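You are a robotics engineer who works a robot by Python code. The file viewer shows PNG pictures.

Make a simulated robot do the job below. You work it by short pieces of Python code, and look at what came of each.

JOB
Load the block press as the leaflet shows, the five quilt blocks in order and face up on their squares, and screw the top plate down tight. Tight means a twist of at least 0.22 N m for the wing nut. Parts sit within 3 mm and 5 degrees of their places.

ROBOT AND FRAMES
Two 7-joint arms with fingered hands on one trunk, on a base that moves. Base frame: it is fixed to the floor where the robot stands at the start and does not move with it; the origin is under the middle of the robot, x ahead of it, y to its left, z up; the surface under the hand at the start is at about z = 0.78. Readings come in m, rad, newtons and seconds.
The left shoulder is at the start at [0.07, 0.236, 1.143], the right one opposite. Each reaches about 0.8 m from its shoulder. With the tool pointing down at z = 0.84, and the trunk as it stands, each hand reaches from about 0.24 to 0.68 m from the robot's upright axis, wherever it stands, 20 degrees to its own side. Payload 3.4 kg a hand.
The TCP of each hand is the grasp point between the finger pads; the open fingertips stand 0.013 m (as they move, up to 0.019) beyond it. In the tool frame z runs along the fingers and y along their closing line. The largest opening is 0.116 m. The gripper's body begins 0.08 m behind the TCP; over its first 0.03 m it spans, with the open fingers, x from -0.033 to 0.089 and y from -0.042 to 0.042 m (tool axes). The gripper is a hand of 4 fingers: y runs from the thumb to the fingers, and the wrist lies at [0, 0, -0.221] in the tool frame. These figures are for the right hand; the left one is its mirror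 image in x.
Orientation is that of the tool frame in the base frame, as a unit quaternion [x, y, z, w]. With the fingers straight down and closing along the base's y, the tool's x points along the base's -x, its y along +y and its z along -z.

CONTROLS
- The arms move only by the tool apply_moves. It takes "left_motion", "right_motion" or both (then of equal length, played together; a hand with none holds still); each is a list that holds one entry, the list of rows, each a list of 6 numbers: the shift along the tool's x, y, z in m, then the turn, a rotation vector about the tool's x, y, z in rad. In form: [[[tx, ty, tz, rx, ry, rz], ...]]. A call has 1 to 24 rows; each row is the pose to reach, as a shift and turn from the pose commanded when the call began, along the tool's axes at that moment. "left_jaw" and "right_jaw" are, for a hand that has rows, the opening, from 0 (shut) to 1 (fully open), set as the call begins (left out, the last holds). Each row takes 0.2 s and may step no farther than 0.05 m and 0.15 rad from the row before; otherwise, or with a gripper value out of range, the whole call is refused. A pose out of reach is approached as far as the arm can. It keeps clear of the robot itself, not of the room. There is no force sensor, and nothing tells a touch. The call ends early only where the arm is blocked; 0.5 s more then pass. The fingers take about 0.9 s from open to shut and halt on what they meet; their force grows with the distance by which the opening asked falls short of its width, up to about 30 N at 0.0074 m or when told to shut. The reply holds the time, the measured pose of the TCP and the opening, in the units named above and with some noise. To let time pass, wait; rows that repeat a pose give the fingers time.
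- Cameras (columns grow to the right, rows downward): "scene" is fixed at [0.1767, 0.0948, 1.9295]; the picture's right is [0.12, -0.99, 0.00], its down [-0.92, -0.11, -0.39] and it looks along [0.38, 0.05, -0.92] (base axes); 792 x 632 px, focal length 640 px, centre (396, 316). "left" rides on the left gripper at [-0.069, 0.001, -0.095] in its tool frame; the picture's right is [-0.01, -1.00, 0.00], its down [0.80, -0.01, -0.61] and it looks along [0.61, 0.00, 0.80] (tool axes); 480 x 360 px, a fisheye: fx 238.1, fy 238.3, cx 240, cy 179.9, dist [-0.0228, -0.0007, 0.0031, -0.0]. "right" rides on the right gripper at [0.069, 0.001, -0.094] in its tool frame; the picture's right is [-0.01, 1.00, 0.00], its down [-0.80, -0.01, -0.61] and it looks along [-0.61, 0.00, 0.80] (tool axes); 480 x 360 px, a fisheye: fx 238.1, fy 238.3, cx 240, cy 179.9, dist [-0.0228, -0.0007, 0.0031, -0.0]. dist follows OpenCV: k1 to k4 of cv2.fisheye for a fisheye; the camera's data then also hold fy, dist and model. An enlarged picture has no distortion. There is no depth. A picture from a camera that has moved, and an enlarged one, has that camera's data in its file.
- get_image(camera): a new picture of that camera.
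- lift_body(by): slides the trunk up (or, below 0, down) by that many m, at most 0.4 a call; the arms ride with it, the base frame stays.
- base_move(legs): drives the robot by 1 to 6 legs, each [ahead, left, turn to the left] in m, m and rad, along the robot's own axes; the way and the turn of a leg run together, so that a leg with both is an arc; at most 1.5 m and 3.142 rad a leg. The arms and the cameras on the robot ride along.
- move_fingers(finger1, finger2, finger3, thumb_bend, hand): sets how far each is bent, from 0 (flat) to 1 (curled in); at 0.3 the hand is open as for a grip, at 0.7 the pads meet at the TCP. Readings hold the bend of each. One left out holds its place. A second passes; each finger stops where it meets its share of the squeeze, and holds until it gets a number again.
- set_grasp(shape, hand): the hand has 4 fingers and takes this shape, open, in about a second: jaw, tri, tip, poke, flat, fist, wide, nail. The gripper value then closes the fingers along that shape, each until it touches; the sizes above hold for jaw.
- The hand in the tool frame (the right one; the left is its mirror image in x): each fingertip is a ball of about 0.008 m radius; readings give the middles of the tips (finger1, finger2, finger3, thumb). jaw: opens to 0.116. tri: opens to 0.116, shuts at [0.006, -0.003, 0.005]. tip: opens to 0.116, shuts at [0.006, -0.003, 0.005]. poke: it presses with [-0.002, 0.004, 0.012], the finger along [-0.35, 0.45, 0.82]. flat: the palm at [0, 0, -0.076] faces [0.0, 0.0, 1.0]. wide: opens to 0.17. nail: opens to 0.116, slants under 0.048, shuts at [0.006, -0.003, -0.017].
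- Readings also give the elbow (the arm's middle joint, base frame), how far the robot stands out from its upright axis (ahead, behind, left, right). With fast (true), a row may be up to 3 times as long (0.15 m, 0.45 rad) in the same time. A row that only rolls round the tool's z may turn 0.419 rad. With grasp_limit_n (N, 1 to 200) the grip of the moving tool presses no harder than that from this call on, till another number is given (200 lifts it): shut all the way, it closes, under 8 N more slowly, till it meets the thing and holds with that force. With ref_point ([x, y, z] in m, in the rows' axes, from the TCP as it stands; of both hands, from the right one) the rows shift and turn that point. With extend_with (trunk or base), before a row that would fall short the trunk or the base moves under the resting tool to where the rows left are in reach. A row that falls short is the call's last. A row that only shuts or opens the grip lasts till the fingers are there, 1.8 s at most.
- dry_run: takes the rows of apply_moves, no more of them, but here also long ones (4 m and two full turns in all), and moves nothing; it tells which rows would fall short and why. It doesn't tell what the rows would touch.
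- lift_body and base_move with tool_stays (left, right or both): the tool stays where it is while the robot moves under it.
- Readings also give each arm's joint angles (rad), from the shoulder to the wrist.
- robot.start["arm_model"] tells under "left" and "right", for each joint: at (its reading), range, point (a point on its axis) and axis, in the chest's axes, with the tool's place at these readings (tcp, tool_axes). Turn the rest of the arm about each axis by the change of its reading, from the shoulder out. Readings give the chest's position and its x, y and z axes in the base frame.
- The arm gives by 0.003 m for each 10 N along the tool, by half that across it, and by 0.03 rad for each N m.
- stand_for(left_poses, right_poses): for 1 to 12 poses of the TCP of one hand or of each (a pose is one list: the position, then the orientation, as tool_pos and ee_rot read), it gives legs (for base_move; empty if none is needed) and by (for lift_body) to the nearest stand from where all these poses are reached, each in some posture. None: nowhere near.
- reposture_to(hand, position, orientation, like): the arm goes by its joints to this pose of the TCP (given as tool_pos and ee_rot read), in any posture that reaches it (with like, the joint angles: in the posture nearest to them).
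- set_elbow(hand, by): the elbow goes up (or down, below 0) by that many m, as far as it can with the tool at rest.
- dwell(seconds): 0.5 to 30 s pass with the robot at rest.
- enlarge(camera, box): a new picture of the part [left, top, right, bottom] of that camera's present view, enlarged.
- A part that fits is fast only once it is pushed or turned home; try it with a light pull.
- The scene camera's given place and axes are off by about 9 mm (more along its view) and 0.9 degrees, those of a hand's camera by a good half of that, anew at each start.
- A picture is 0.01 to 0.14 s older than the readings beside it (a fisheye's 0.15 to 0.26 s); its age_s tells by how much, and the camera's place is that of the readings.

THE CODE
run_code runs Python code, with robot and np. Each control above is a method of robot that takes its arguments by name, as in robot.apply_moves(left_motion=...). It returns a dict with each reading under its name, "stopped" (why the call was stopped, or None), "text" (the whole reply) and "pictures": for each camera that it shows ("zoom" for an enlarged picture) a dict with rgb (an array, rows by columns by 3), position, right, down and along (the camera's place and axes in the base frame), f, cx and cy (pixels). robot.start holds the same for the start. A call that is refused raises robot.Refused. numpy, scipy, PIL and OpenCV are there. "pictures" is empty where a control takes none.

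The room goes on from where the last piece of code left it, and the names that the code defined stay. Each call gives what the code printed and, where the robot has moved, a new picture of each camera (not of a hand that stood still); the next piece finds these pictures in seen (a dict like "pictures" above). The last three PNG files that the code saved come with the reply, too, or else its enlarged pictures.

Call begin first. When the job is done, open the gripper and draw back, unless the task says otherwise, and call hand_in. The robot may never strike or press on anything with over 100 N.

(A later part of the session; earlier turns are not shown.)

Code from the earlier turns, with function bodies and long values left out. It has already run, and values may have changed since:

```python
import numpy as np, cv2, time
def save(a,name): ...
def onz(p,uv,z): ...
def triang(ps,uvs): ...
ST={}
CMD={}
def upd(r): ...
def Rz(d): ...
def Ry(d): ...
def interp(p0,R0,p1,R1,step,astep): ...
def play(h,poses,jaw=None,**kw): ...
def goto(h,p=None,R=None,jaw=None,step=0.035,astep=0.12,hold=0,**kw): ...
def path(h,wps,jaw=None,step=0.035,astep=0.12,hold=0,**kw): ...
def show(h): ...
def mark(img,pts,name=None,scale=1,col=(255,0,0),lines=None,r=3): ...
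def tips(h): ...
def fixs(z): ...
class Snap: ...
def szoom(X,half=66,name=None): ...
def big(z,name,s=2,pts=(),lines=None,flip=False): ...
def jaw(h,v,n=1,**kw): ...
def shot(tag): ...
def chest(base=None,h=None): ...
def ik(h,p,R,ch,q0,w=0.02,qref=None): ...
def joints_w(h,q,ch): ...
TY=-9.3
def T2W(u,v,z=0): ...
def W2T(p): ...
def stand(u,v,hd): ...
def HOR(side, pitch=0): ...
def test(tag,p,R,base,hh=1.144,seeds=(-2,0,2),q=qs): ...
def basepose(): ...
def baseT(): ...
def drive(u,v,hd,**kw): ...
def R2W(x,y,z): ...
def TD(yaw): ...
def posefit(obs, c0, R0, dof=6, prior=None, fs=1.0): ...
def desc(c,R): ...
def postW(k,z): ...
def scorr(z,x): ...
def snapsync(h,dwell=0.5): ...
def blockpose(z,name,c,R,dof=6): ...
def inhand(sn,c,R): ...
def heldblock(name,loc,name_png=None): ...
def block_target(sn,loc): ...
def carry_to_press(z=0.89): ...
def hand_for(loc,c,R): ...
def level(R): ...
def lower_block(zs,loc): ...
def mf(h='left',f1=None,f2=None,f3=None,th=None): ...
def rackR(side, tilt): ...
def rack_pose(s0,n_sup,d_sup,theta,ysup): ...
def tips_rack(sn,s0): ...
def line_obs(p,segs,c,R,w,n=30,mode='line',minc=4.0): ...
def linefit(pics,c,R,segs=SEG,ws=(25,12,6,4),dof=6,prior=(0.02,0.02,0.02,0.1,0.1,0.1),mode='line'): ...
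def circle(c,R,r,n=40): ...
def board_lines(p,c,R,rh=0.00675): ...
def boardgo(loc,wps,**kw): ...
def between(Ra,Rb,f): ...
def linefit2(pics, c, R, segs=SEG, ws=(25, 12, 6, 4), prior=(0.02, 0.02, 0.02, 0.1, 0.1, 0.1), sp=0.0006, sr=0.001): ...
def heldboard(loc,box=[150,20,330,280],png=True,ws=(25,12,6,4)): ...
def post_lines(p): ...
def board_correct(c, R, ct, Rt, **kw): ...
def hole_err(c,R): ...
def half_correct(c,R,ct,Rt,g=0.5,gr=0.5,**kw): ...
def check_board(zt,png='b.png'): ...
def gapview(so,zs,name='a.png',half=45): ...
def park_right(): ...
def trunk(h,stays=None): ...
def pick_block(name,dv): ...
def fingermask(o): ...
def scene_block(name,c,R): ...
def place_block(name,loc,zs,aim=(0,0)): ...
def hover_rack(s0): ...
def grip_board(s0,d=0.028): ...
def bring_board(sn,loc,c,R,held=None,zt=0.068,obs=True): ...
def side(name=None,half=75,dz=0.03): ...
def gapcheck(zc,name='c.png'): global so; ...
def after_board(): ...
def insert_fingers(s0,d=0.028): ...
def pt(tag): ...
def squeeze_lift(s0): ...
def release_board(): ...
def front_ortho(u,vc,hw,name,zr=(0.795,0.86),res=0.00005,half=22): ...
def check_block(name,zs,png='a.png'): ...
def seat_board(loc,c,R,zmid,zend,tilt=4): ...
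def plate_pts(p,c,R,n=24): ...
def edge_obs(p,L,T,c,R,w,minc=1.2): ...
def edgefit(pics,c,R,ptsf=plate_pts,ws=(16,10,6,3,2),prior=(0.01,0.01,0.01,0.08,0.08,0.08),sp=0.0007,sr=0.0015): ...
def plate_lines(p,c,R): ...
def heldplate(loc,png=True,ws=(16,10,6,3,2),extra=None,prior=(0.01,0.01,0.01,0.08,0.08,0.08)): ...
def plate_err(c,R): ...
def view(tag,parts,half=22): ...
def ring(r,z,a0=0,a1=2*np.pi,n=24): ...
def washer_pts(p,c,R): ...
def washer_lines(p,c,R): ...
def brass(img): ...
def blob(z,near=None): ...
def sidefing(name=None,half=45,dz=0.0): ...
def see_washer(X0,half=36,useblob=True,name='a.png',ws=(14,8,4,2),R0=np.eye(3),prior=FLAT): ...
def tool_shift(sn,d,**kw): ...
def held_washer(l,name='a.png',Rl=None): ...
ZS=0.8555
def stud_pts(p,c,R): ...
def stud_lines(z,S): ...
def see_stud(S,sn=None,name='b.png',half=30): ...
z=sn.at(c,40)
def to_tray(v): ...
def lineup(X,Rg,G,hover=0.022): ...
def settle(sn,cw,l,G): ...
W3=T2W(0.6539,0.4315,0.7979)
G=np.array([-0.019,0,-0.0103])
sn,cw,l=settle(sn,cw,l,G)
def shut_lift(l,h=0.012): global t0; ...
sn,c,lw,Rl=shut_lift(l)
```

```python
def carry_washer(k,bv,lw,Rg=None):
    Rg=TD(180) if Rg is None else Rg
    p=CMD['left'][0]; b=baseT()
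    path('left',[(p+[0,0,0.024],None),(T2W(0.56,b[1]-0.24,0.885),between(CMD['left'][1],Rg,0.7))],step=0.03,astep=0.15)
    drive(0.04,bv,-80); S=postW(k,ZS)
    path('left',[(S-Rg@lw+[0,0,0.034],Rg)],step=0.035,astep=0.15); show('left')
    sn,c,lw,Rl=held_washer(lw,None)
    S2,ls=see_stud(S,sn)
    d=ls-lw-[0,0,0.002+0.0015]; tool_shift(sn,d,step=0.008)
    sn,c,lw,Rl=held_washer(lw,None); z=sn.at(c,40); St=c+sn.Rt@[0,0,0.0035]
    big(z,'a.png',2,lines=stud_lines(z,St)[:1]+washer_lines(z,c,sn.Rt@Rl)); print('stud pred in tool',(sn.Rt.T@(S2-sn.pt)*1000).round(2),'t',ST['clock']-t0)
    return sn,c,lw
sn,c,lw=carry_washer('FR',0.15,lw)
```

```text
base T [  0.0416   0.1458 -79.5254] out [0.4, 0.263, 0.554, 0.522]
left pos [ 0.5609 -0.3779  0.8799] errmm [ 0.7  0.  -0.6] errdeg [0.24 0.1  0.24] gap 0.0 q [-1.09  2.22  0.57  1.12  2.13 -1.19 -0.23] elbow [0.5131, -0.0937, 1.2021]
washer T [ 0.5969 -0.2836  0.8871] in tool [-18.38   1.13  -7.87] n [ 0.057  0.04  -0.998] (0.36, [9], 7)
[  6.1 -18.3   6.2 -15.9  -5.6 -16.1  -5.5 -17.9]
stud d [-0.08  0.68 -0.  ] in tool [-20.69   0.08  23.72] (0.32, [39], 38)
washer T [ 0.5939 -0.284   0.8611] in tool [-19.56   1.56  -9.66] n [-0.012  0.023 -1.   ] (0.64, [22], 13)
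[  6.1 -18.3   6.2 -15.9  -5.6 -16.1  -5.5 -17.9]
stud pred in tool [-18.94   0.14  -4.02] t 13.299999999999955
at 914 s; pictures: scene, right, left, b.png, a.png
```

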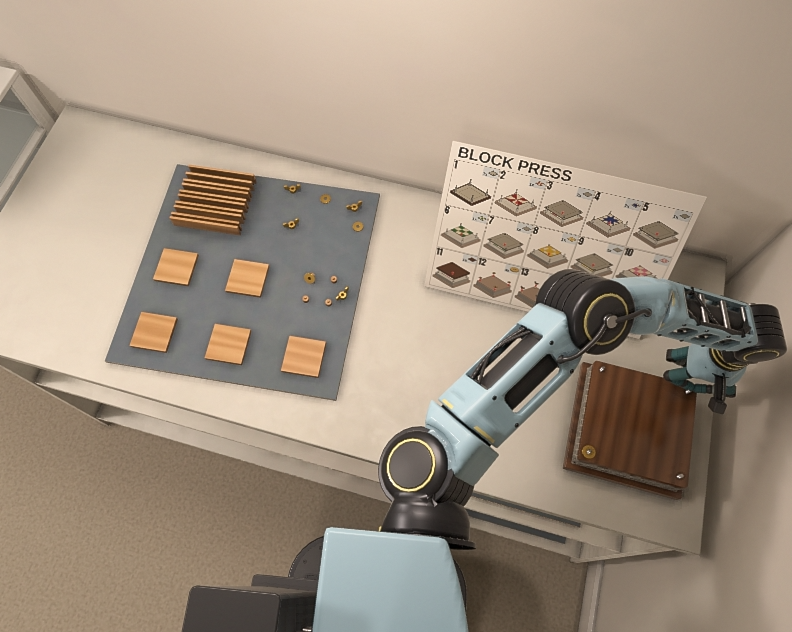

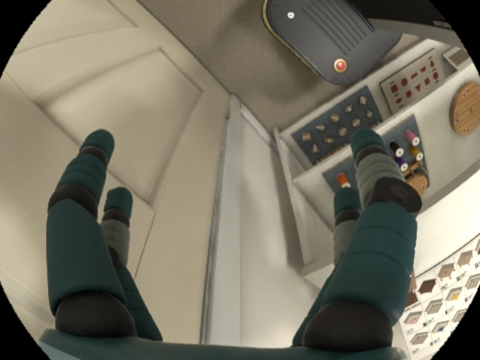

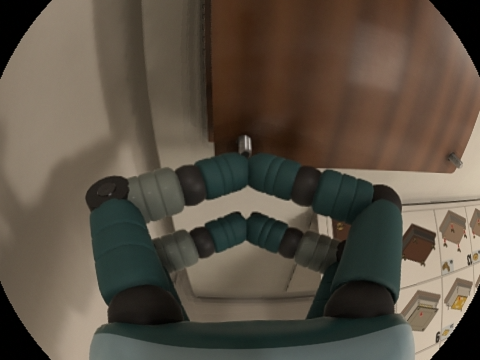

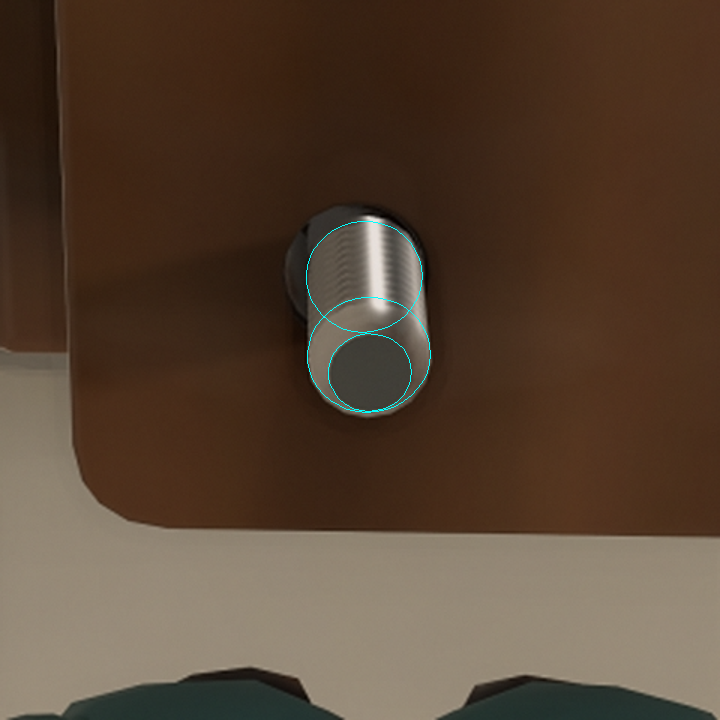

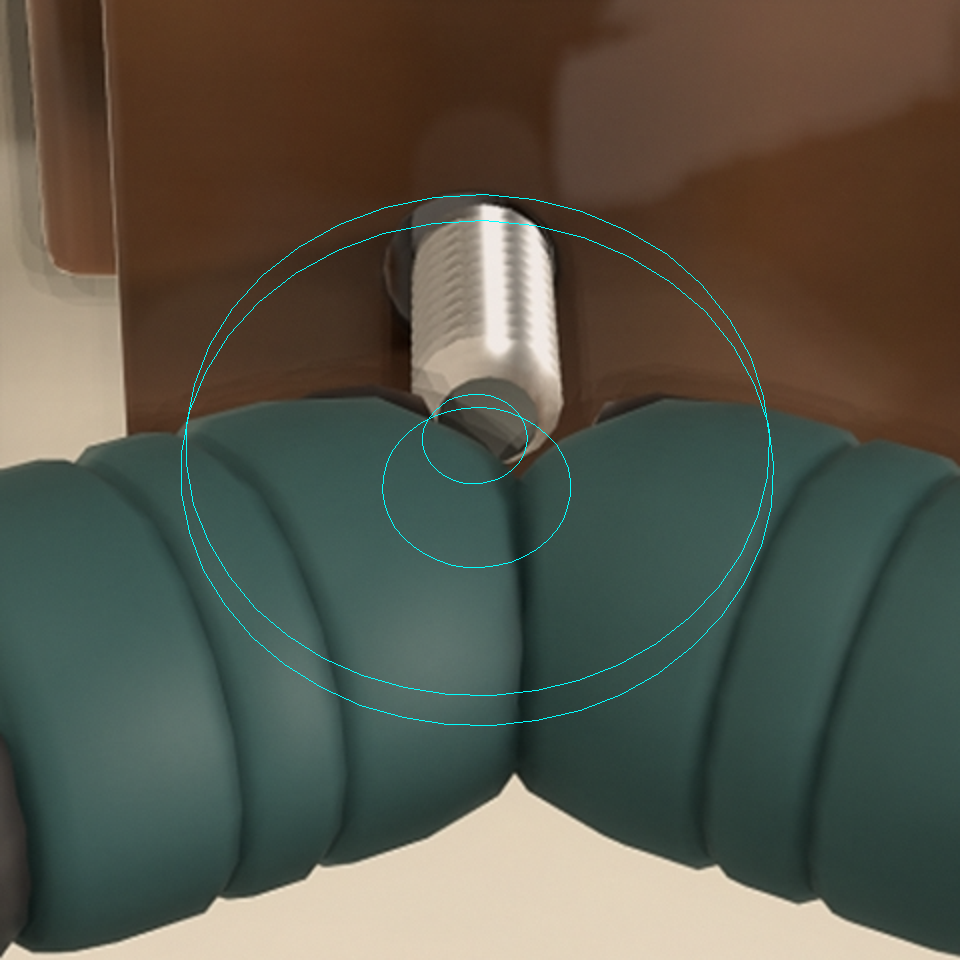

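```python
goto('left',CMD['left'][0]+[0,0,0.03],jaw=0.29,grasp_limit_n=200)
z=szoom(W3,40); big(z,'a.png',1.2)
```

```text
Traceback (most recent call last):
  File "code124", line 2, in <module>
    z=szoom(W3,40); big(z,'a.png',1.2)
  File "code18", line 22, in szoom
    u,v=proj(fixs(S),X)[0]; hv=half*632/792; u=np.clip(u,half,792-half); v=np.clip(v,hv,632-hv)
             ~~~~^^^
  File "code18", line 3, in fixs
    def fixs(z): return corr(z,S,CAL['scene'])
                        ~~~~^^^^^^^^^^^^^^^^^^
  File "code17", line 20, in corr
    Rc=camR(P); D=Rc@rv(x[3:6])@Rc.T; q=dict(z)
IndexError: only integers, slices (`:`), ellipsis (`...`), numpy.newaxis (`None`) and integer or boolean arrays are valid indices
at 915 s; pictures: scene, left
```

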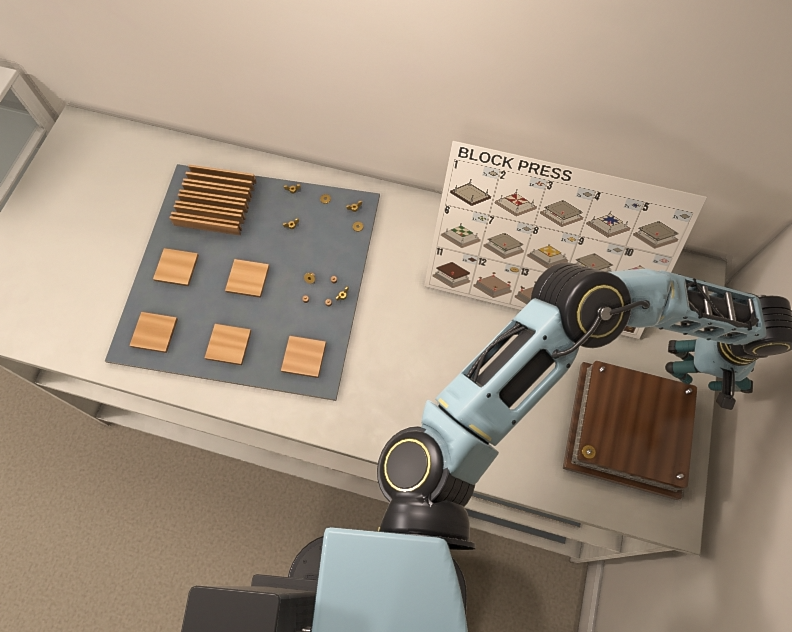

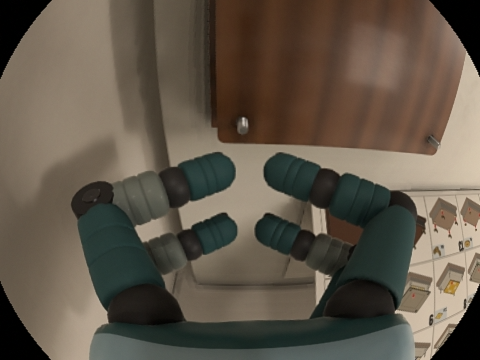

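```python
S=robot.start['pictures']['scene']
z=szoom(W3,40); big(z,'a.png',1.2,lines=washer_lines(z,W3,np.eye(3))); print(ST['left_finger_gap'])
```

```text
0.0285
at 915 s; pictures: a.png
```

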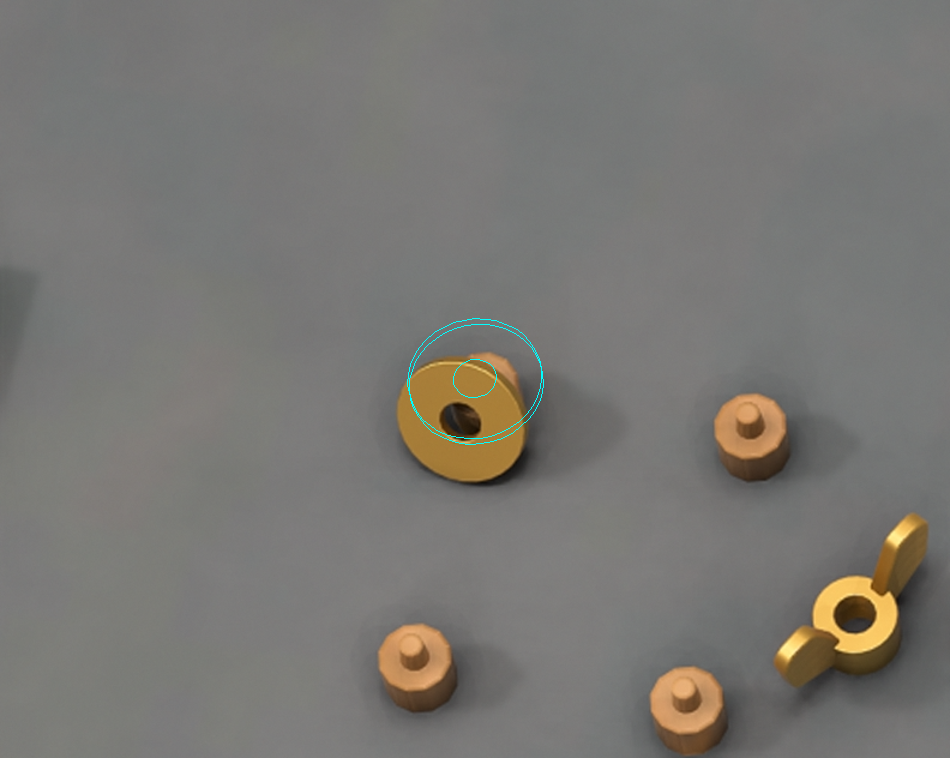

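```python
to_tray(0.68)
WL=T2W(0.647,0.434,0.795); V=[]
goto('left',T2W(0.665,0.434,0.835),TD(180),jaw=0.6); a=view('a',[WL],36)
goto('left',T2W(0.65,0.45,0.835),TD(270),astep=0.15); b=view('b',[WL],36); show('left')
save(np.hstack([a[0]['rgb'],b[0]['rgb']]),'a.png')
```

```text
base T [  0.0426   0.6825 -79.5196] out [0.401, 0.263, 0.541, 0.522]
left pos [0.7139 0.3412 0.8337] errmm [-0.3  2.2 -1.3] errdeg [-0.32  0.03 -0.11] gap 0.0697 q [ 0.17  1.9  -0.73  1.7   1.88 -1.    1.28] elbow [0.6531, 0.6018, 1.2116]
at 925 s; pictures: scene, right, left, a.png
```

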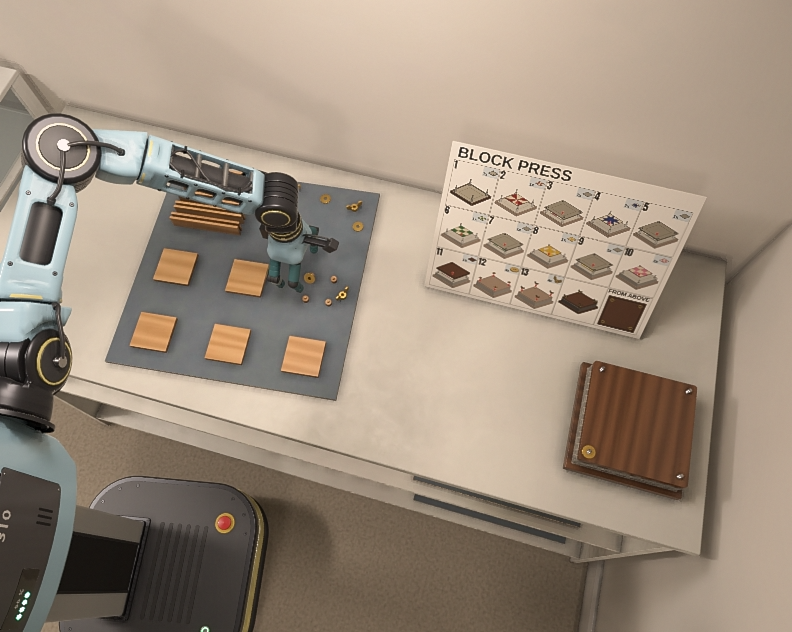

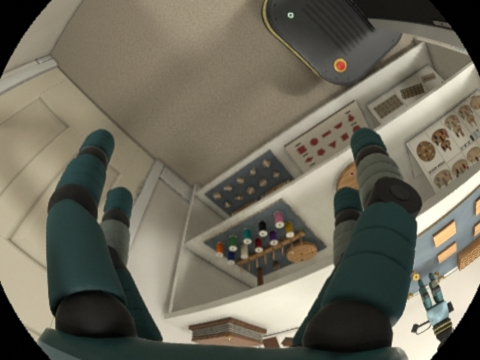

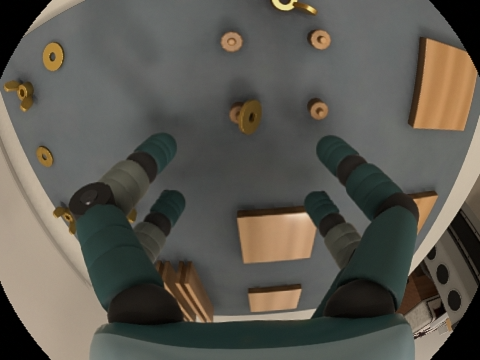

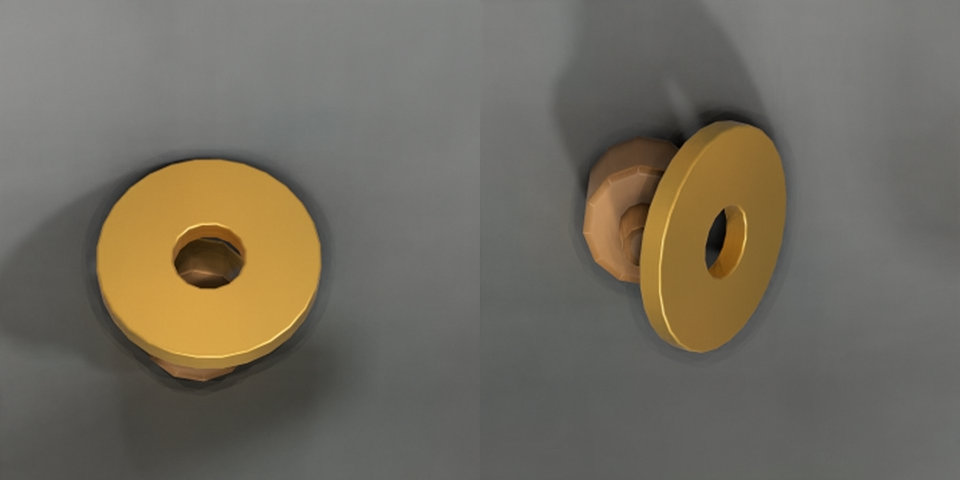

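```python
zs=[a[0],b[0]]; X,e=triang(zs,[(209,256),(726-480,242)]); print(W2T(X),e)
R0=Rz(TY)@Rz(-15)@Ry(-55)
(cw,Rw),hp,info=edgefit([(z,k) for k,z in enumerate(zs)],X,R0,washer_pts,ws=(25,14,8,4,2),prior=(0.005,0.005,0.005,0.3,0.3,0.3))
n=W2T(Rw[:,2]); print(W2T(cw),n,np.degrees(np.arccos(n[2])),np.degrees(np.arctan2(n[1],n[0])),info)
save(np.hstack([mark(z['rgb'],[],lines=washer_lines(z,*h)) for z,h in zip(zs,hp)]),'a.png')
goto('left',T2W(0.64,0.44,0.86),TD(180),astep=0.15)
upd(robot.set_grasp(shape='jaw',hand='left'))
for j in (0.32,0.17):
    jaw('left',j,2); print(j,ST['left_finger_gap'],(tips('left')*1000).round(1).ravel())
```

```text
[0.6461 0.4312 0.7983] [np.float64(0.00019565677492230956), np.float64(0.00019565677492238835)]
[0.6462 0.4312 0.7984] [-0.7987 -0.0163  0.6015] 53.01938229864061 -178.83427563939208 (0.19, [22, 46], 63, array([-0.2, -0.1, -0. ]))
0.32 0.0353 [-19.   26.2   4.8  19.   26.2   4.7  18.8 -26.7   3.6 -18.6 -26.1   5.2]
0.17 0.0204 [-19.5  16.2   4.   19.2  15.9   4.2  19.6 -16.8   4.1 -18.9 -17.1   4.2]
at 932 s; pictures: scene, left, a.png
```

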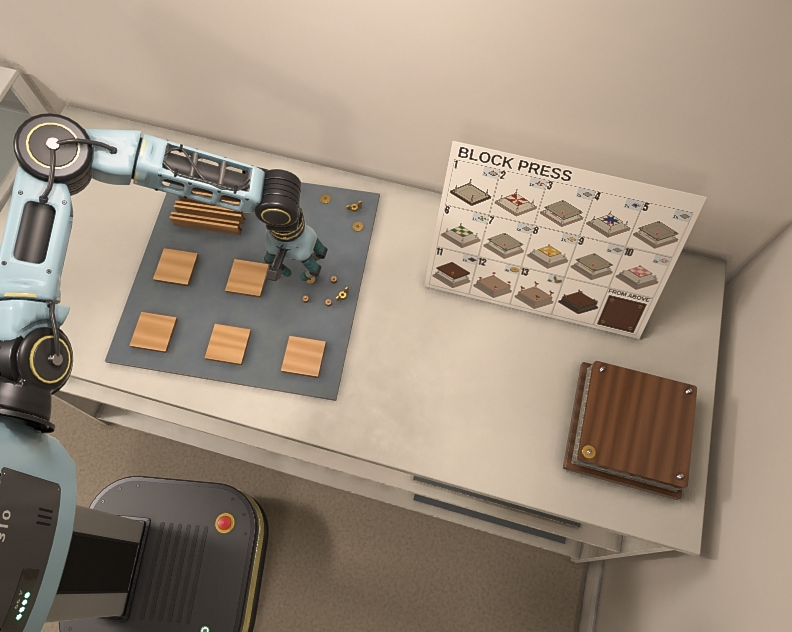

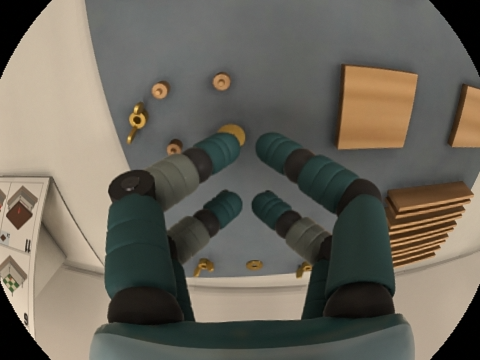

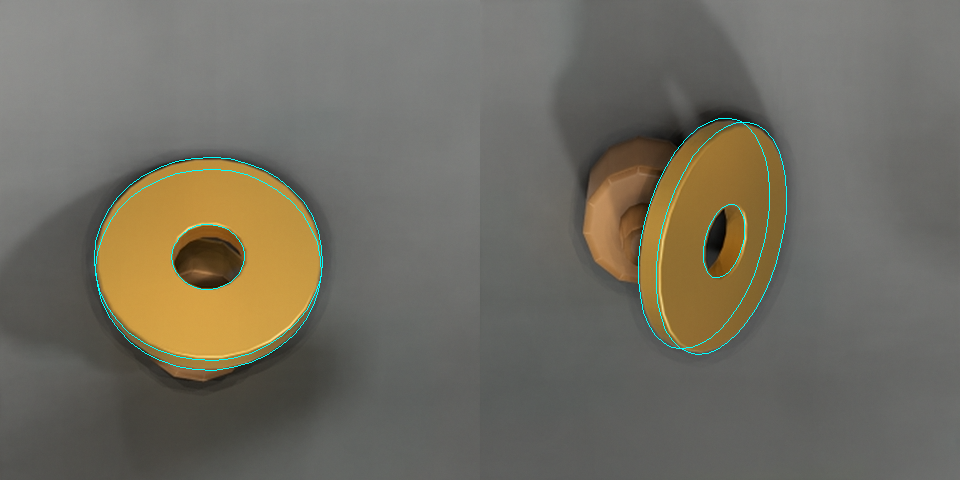

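```python
cm=cw-Rw[:,2]*0.001; Rg=TD(181); GP=np.array([-0.019,0,0.0043])
path('left',[(cm-Rg@GP+[0,0,0.04],Rg),(cm-Rg@GP+[0,0,0.012],Rg)],jaw=0.31,step=0.015)
TIL=(0.004,0.004,0.004,0.03,0.03,0.03)
sn,c,l,R_=see_washer(cw,useblob=False,R0=Rw,prior=TIL,name=None)
lm=l-sn.Rt.T@R_[:,2]*0.001; tool_shift(sn,lm-GP,step=0.004)
sn,c,l,R_=see_washer(c,half=50,useblob=False,R0=R_,prior=TIL); lm=l-sn.Rt.T@R_[:,2]*0.001; print(lm*1000,(sn.tips*1000).round(1).ravel())
```

```text
washer T [0.6466 0.4321 0.7965] in tool [-19.85   1.43  17.51] n [-0.801  0.006 -0.599] (0.23, [60], 59)
washer T [0.6475 0.4318 0.7969] in tool [-19.84  -0.06   4.71] n [-0.801  0.002 -0.599] (0.18, [60], 58)
[-19.0365  -0.0656   5.3056] [-19.4  26.1   4.2  18.8  25.8   4.3  19.4 -25.7   3.5 -18.7 -26.2   4.5]
at 936 s; pictures: scene, left, a.png
```

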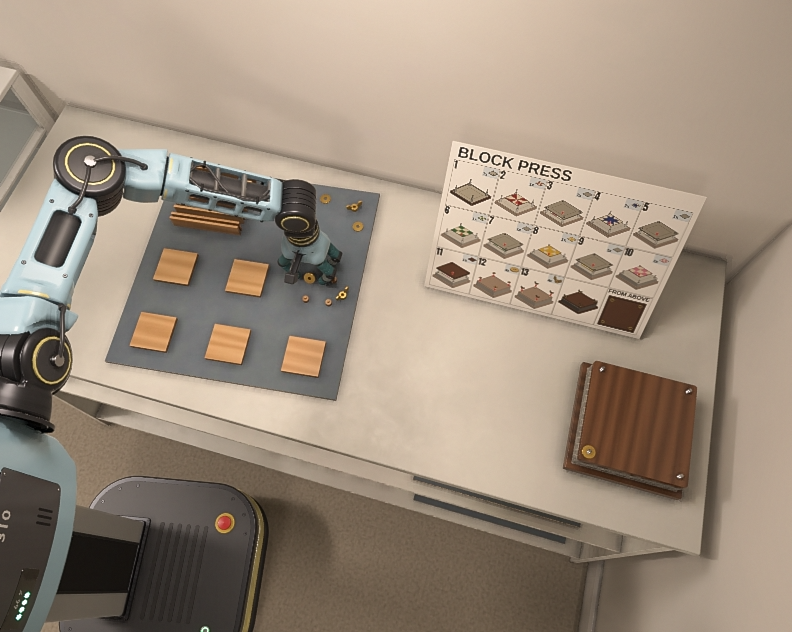

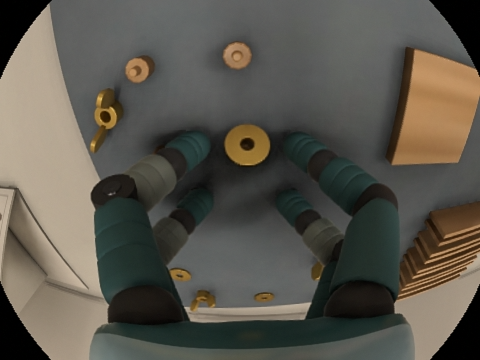

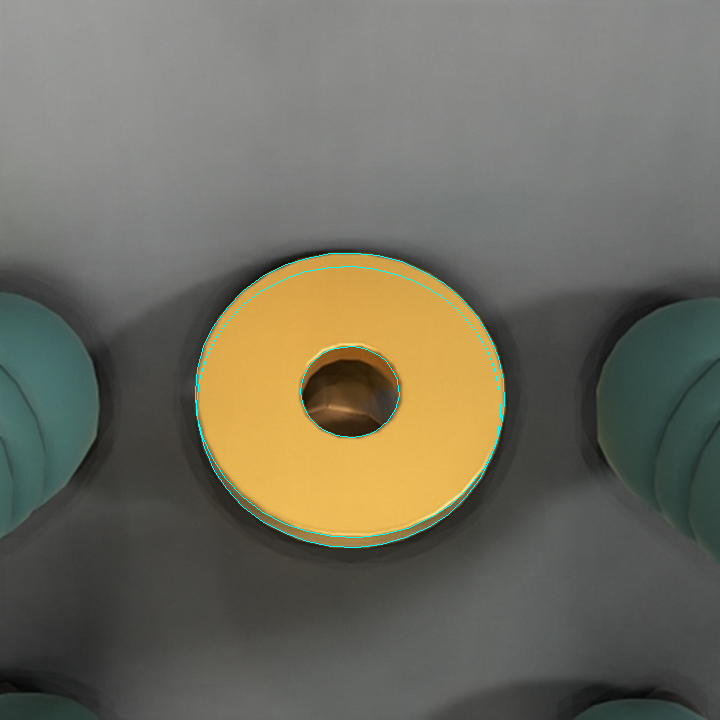

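```python
tool_shift(sn,[0,0,0.0008])
jaw('left',0.0,1,grasp_limit_n=8); upd(robot.dwell(seconds=1)); pt('shut')
goto('left',CMD['left'][0]+T2W(-0.002,0,0.003),step=0.002)
TIL2=(0.003,0.003,0.003,0.15,0.15,0.15)
Rl=sn.Rt.T@R_
def heldtilt(l,Rl,name=None):
    sn=Snap('left',dwell=0.5); sn,c,l,R_=see_washer(sn.pt+sn.Rt@l,half=50,useblob=False,R0=sn.Rt@Rl,prior=TIL2,name=name); print((sn.tips[:,1:]*1000).round(1).ravel()); return sn,c,l,sn.Rt.T@R_
sn,c,l,Rl=heldtilt(l-[0,0,0.0008],Rl); upd(robot.dwell(seconds=8)); sn,c,l,Rl=heldtilt(l,Rl,'a.png')
```

```text
shut [0.63, 0.71, 0.71, 0.65] [ 18.1   5.1   6.    4.1  -5.7   3.9 -13.6   4.5]
washer T [0.6452 0.4302 0.7972] in tool [-19.47   1.7    5.16] n [-0.804  0.04  -0.593] (0.16, [46], 44)
[ 16.8   5.7   6.    4.1  -5.7   3.9 -13.6   4.5]
washer T [0.6454 0.4305 0.7971] in tool [-19.36   1.41   5.28] n [-0.799  0.03  -0.6  ] (0.16, [49], 45)
[ 16.8   5.7   6.    4.1  -5.7   3.9 -13.6   4.5]
at 949 s; pictures: scene, left, a.png
```

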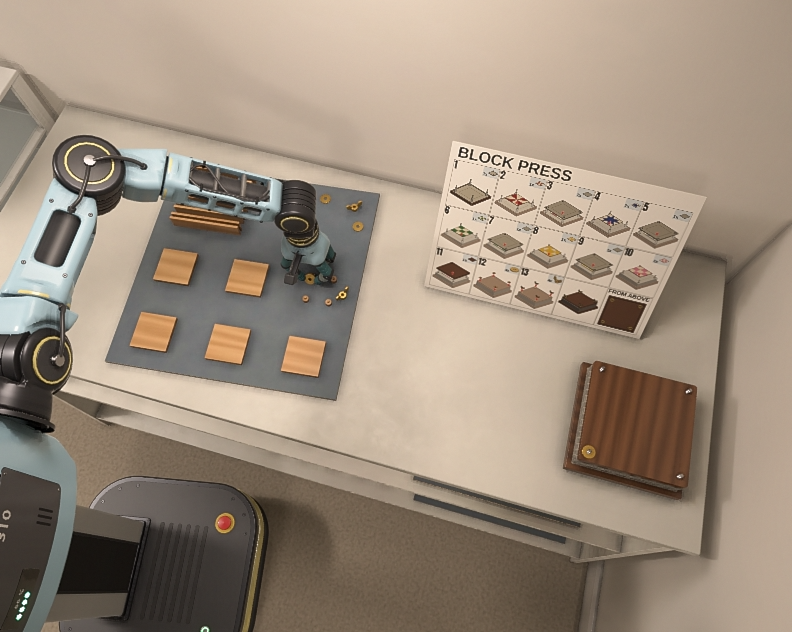

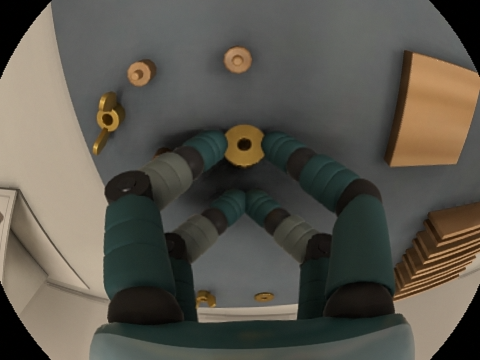

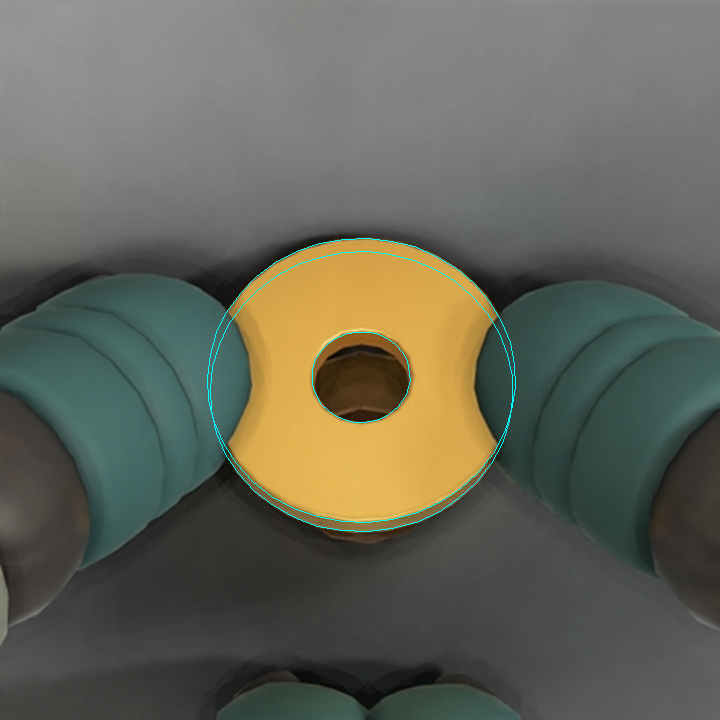

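```python
p=CMD['left'][0]; tg=T2W(0.577,0.472,0.7975)-Rg@l
path('left',[(p+T2W(-0.004,0,0.02),None),(np.r_[tg[:2],p[2]+0.02],None),(np.r_[tg[:2],p[2]+0.002],None)],step=0.008)
sn,c,l,Rl=heldtilt(l,Rl,'a.png'); print('low edge z',c[2]-0.011*np.hypot(*(sn.Rt@Rl)[:2,2])-0.002*(sn.Rt@Rl)[2,2])
```

```text
washer T [0.5772 0.4741 0.7995] in tool [-19.29   1.42   5.4 ] n [-0.799  0.026 -0.601] (0.2, [49], 47)
[ 16.8   5.7   6.    4.1  -5.7   3.9 -13.6   4.5]
low edge z 0.7895470496209056
at 954 s; pictures: scene, left, a.png
```

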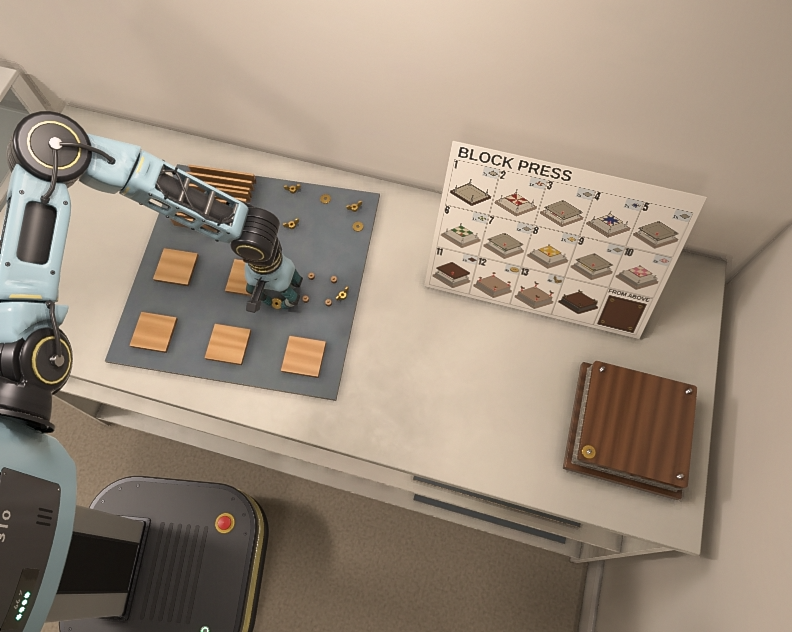

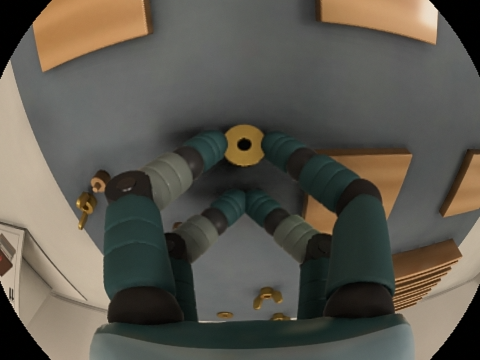

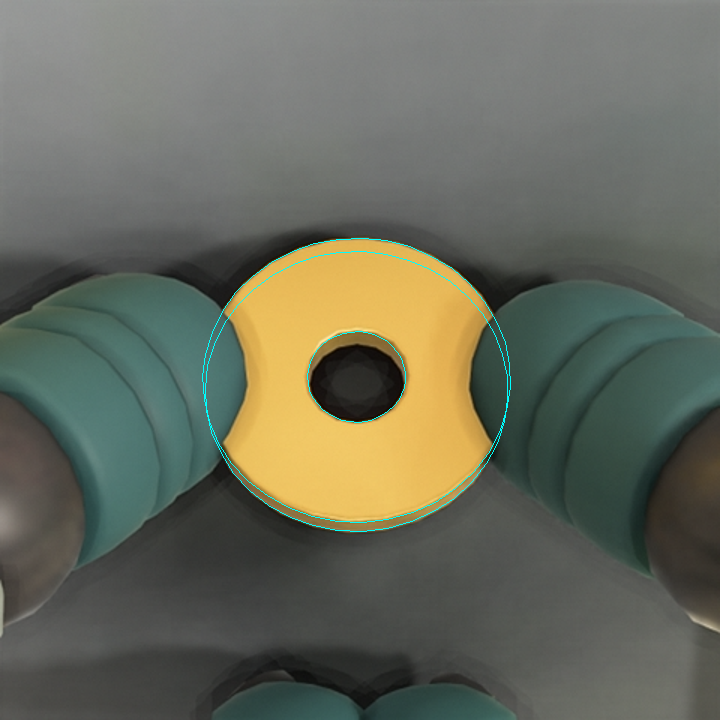

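```python
goto('left',CMD['left'][0]+[0,0,-0.0023],step=0.0012)
jaw('left',0.33,1,grasp_limit_n=200)
goto('left',CMD['left'][0]+[0,0,0.05],step=0.015)
upd(robot.set_grasp(shape='nail',hand='left'))
sn,cw,l,_=see_washer(T2W(0.582,0.474,0.7886),name='b.png')
GW=np.array([-0.019,0,-0.0102])
sn,cw,l,_=lineup(np.r_[cw[:2],0.7886],TD(270),GW)
```

```text
washer T [0.5858 0.4751 0.7845] in tool [-10.     1.1   67.83] n [-0.001 -0.    -1.   ] (0.72, [47], 33)
left pos [0.6584 0.395  0.8007] errmm [0.5 2.  0.3] errdeg [0.01 0.16 0.06] gap 0.0331 q [ 0.04  2.08 -0.86  2.01  1.86 -0.68  1.44] elbow [0.6367, 0.5983, 1.2535]
washer T [0.5827 0.4762 0.7877] in tool [-21.58  -3.06  12.38] n [-0.001 -0.002 -1.   ] (0.38, [57], 51)
at 962 s; pictures: scene, left, b.png, a.png
```

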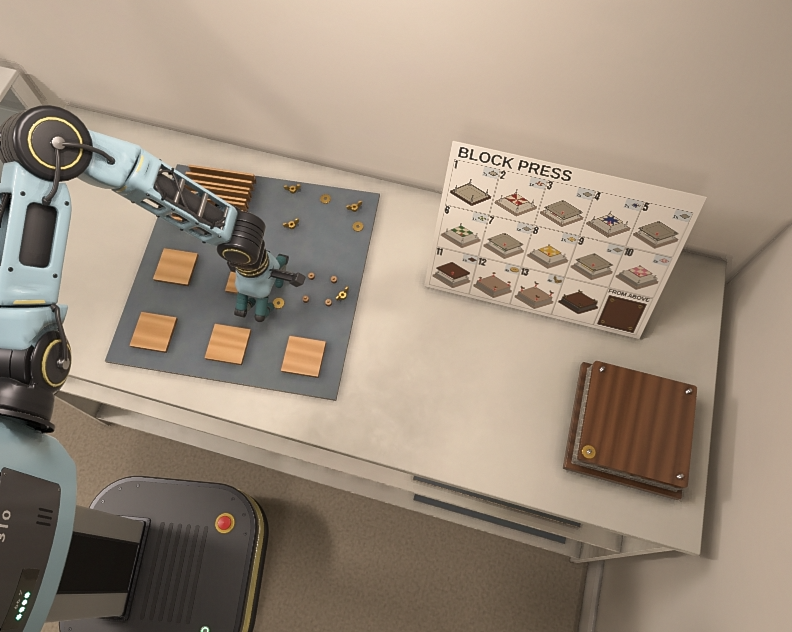

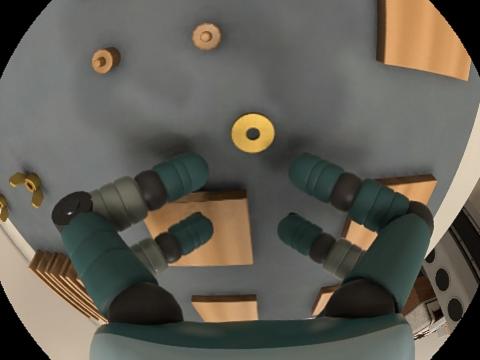

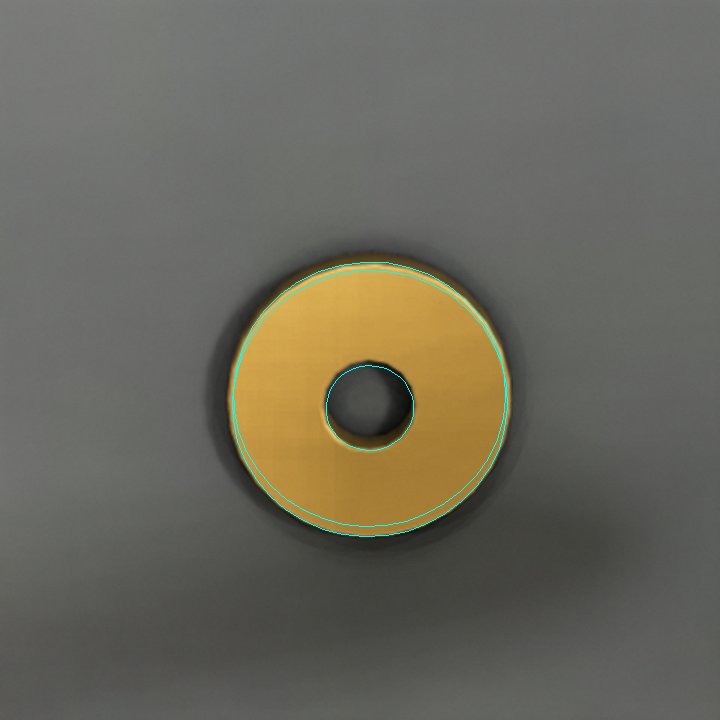

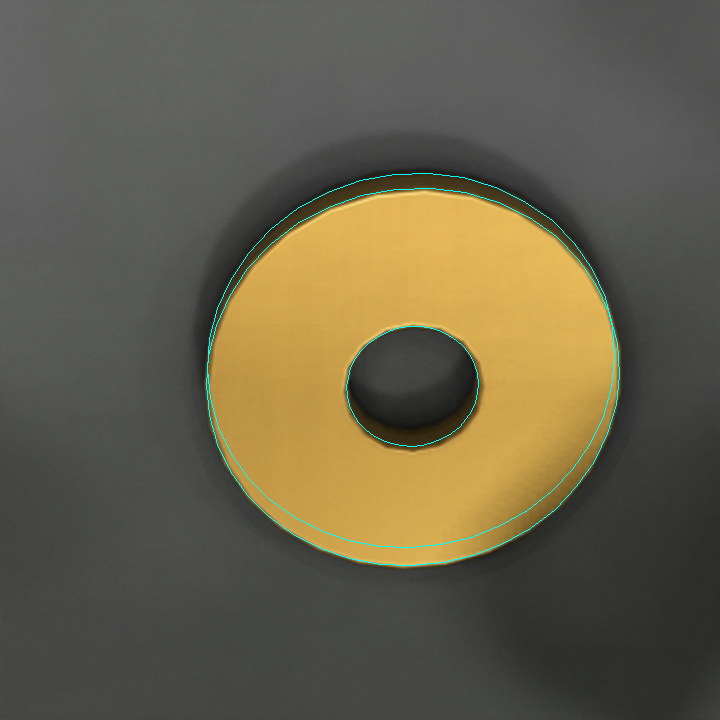

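```python
E=onz(sn.F,[(246,193),(215,194)],0.787); El=(E-cw)@sn.Rt; print(W2T(E[0]),El*1000)
if El[:,0].min()>0.049:
    sn,cw,l=settle(sn,cw,l,GW); show('left')
```

```text
[0.5852 0.5158 0.787 ] [[39.6795  2.548   0.6249]
 [40.6763 21.3623  0.5883]]
at 962 s; pictures: none, as the robot has not moved
```

```python
goto('left',CMD['left'][0]+[0,0,0.03]); Rg=TD(45); X=np.r_[cw[:2],0.7886]
path('left',[(X-TD(160)@GW+[0,0,0.055],TD(160)),(X-Rg@GW+[0,0,0.05],Rg),(X-Rg@GW+[0,0,0.022],Rg)],astep=0.15); show('left')
sn,cw,l,_=see_washer(X)
```

```text
left pos [0.6362 0.3679 0.8002] errmm [-0.4  3.2 -0.2] errdeg [0.22 0.07 0.05] gap 0.0331 q [ 0.34  1.88 -0.94  2.    1.62 -0.93 -2.32] elbow [0.6576, 0.611, 1.2021]
washer T [0.5833 0.4739 0.789 ] in tool [-16.04  -4.27  11.44] n [-0.002  0.002 -1.   ] (0.22, [60], 58)
at 970 s; pictures: scene, left, a.png
```

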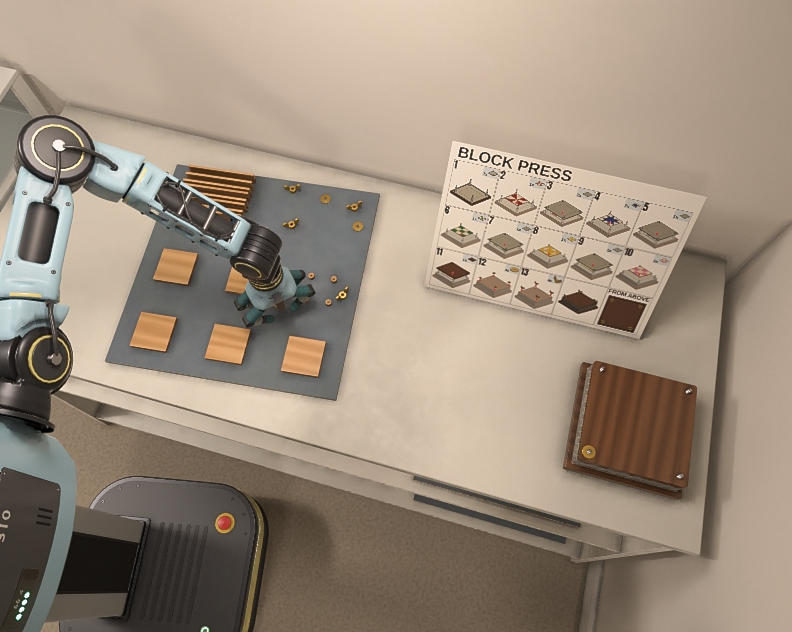

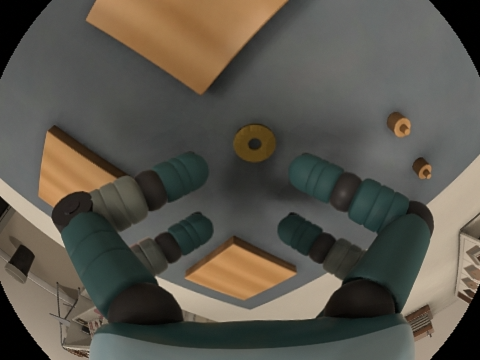

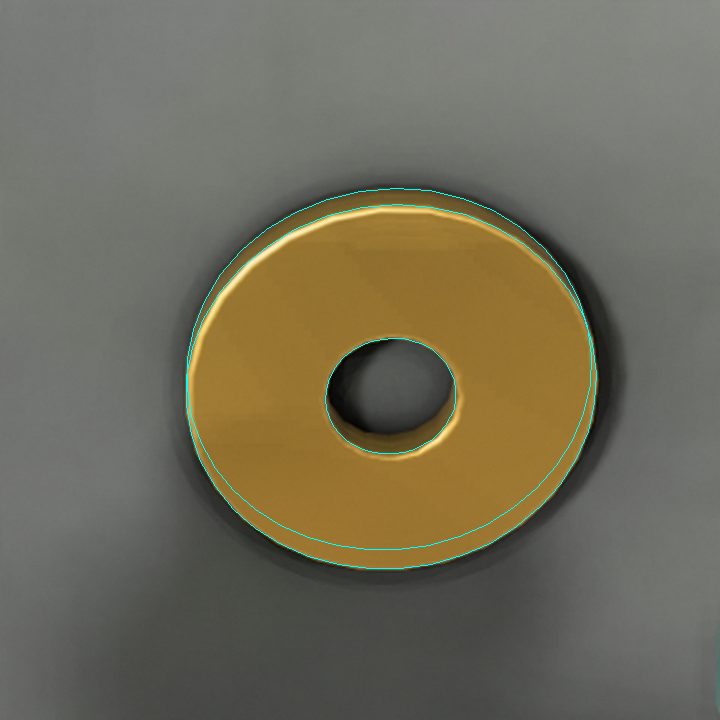

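```python
sn,cw,l=settle(sn,cw,l,GW); show('left')
```

```text
washer T [0.5834 0.4744 0.7884] in tool [-19.39   0.19  -4.73] n [-0.002  0.001 -1.   ] (0.23, [60], 57)
washer T [0.5826 0.4742 0.7887] in tool [-19.22   0.2   -9.19] n [-0.001  0.    -1.   ] (0.15, [60], 57)
[-19.1  23.9 -17.2  18.9  25.1 -17.5  18.8 -24.4 -16.4 -19.4 -25.5 -16.7]
left pos [0.6353 0.3627 0.7794] errmm [-1.5  3.   1.1] errdeg [ 0.04 -0.11 -0.06] gap 0.0331 q [ 0.32  1.81 -0.94  1.96  1.57 -0.92 -2.3 ] elbow [0.6587, 0.6068, 1.1849]
at 973 s; pictures: scene, left, a.png
```

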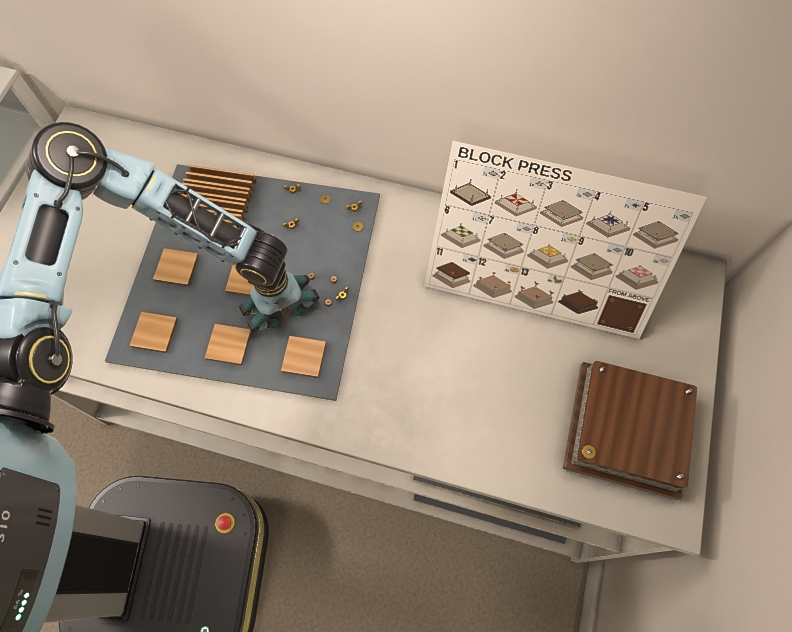

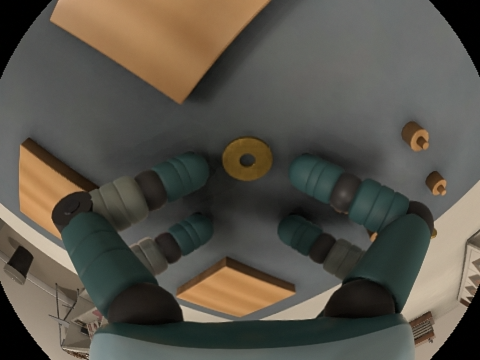

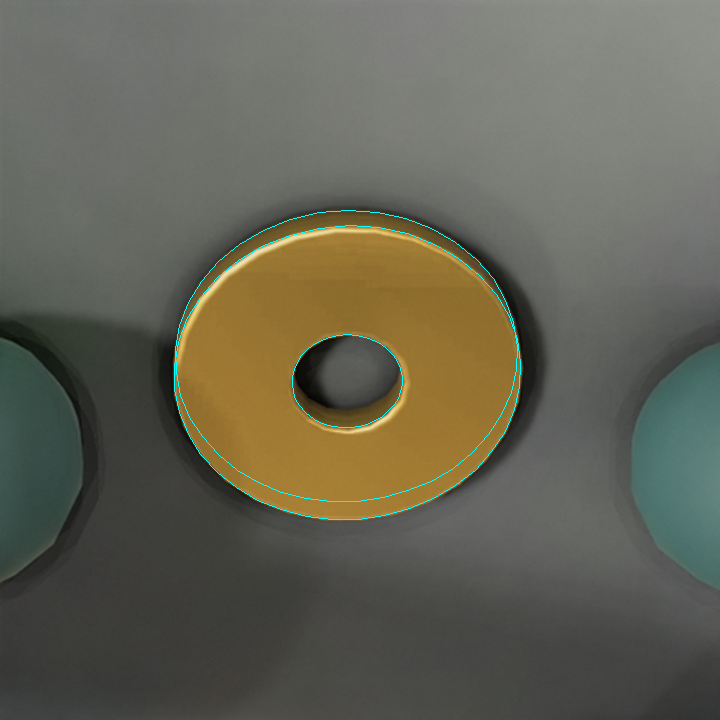

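```python
def shut_lift(l,extra=0.0005):
    global t0
    goto('left',CMD['left'][0]+[0,0,-extra])
    jaw('left',0.0,1,grasp_limit_n=5); t0=ST['clock']; upd(robot.dwell(seconds=1.5)); pt('shut')
    goto('left',CMD['left'][0]+[0,0,0.008],step=0.004)
    return held_washer(l)
sn,c,lw,Rl=shut_lift(l); print(ST['clock']-t0)
```

```text
shut [0.72, 0.76, 0.76, 0.48] [ 13.1 -17.3   5.6 -18.2  -5.7 -18.1 -13.2 -18.3]
washer T [0.5841 0.4736 0.7951] in tool [-19.27   0.06  -9.67] n [ 0.004 -0.003 -1.   ] (0.17, [42], 41)
[ 13.1 -17.3   5.6 -18.2  -5.7 -18.1 -13.2 -18.3]
3.300000000000068
at 978 s; pictures: scene, left, a.png
```

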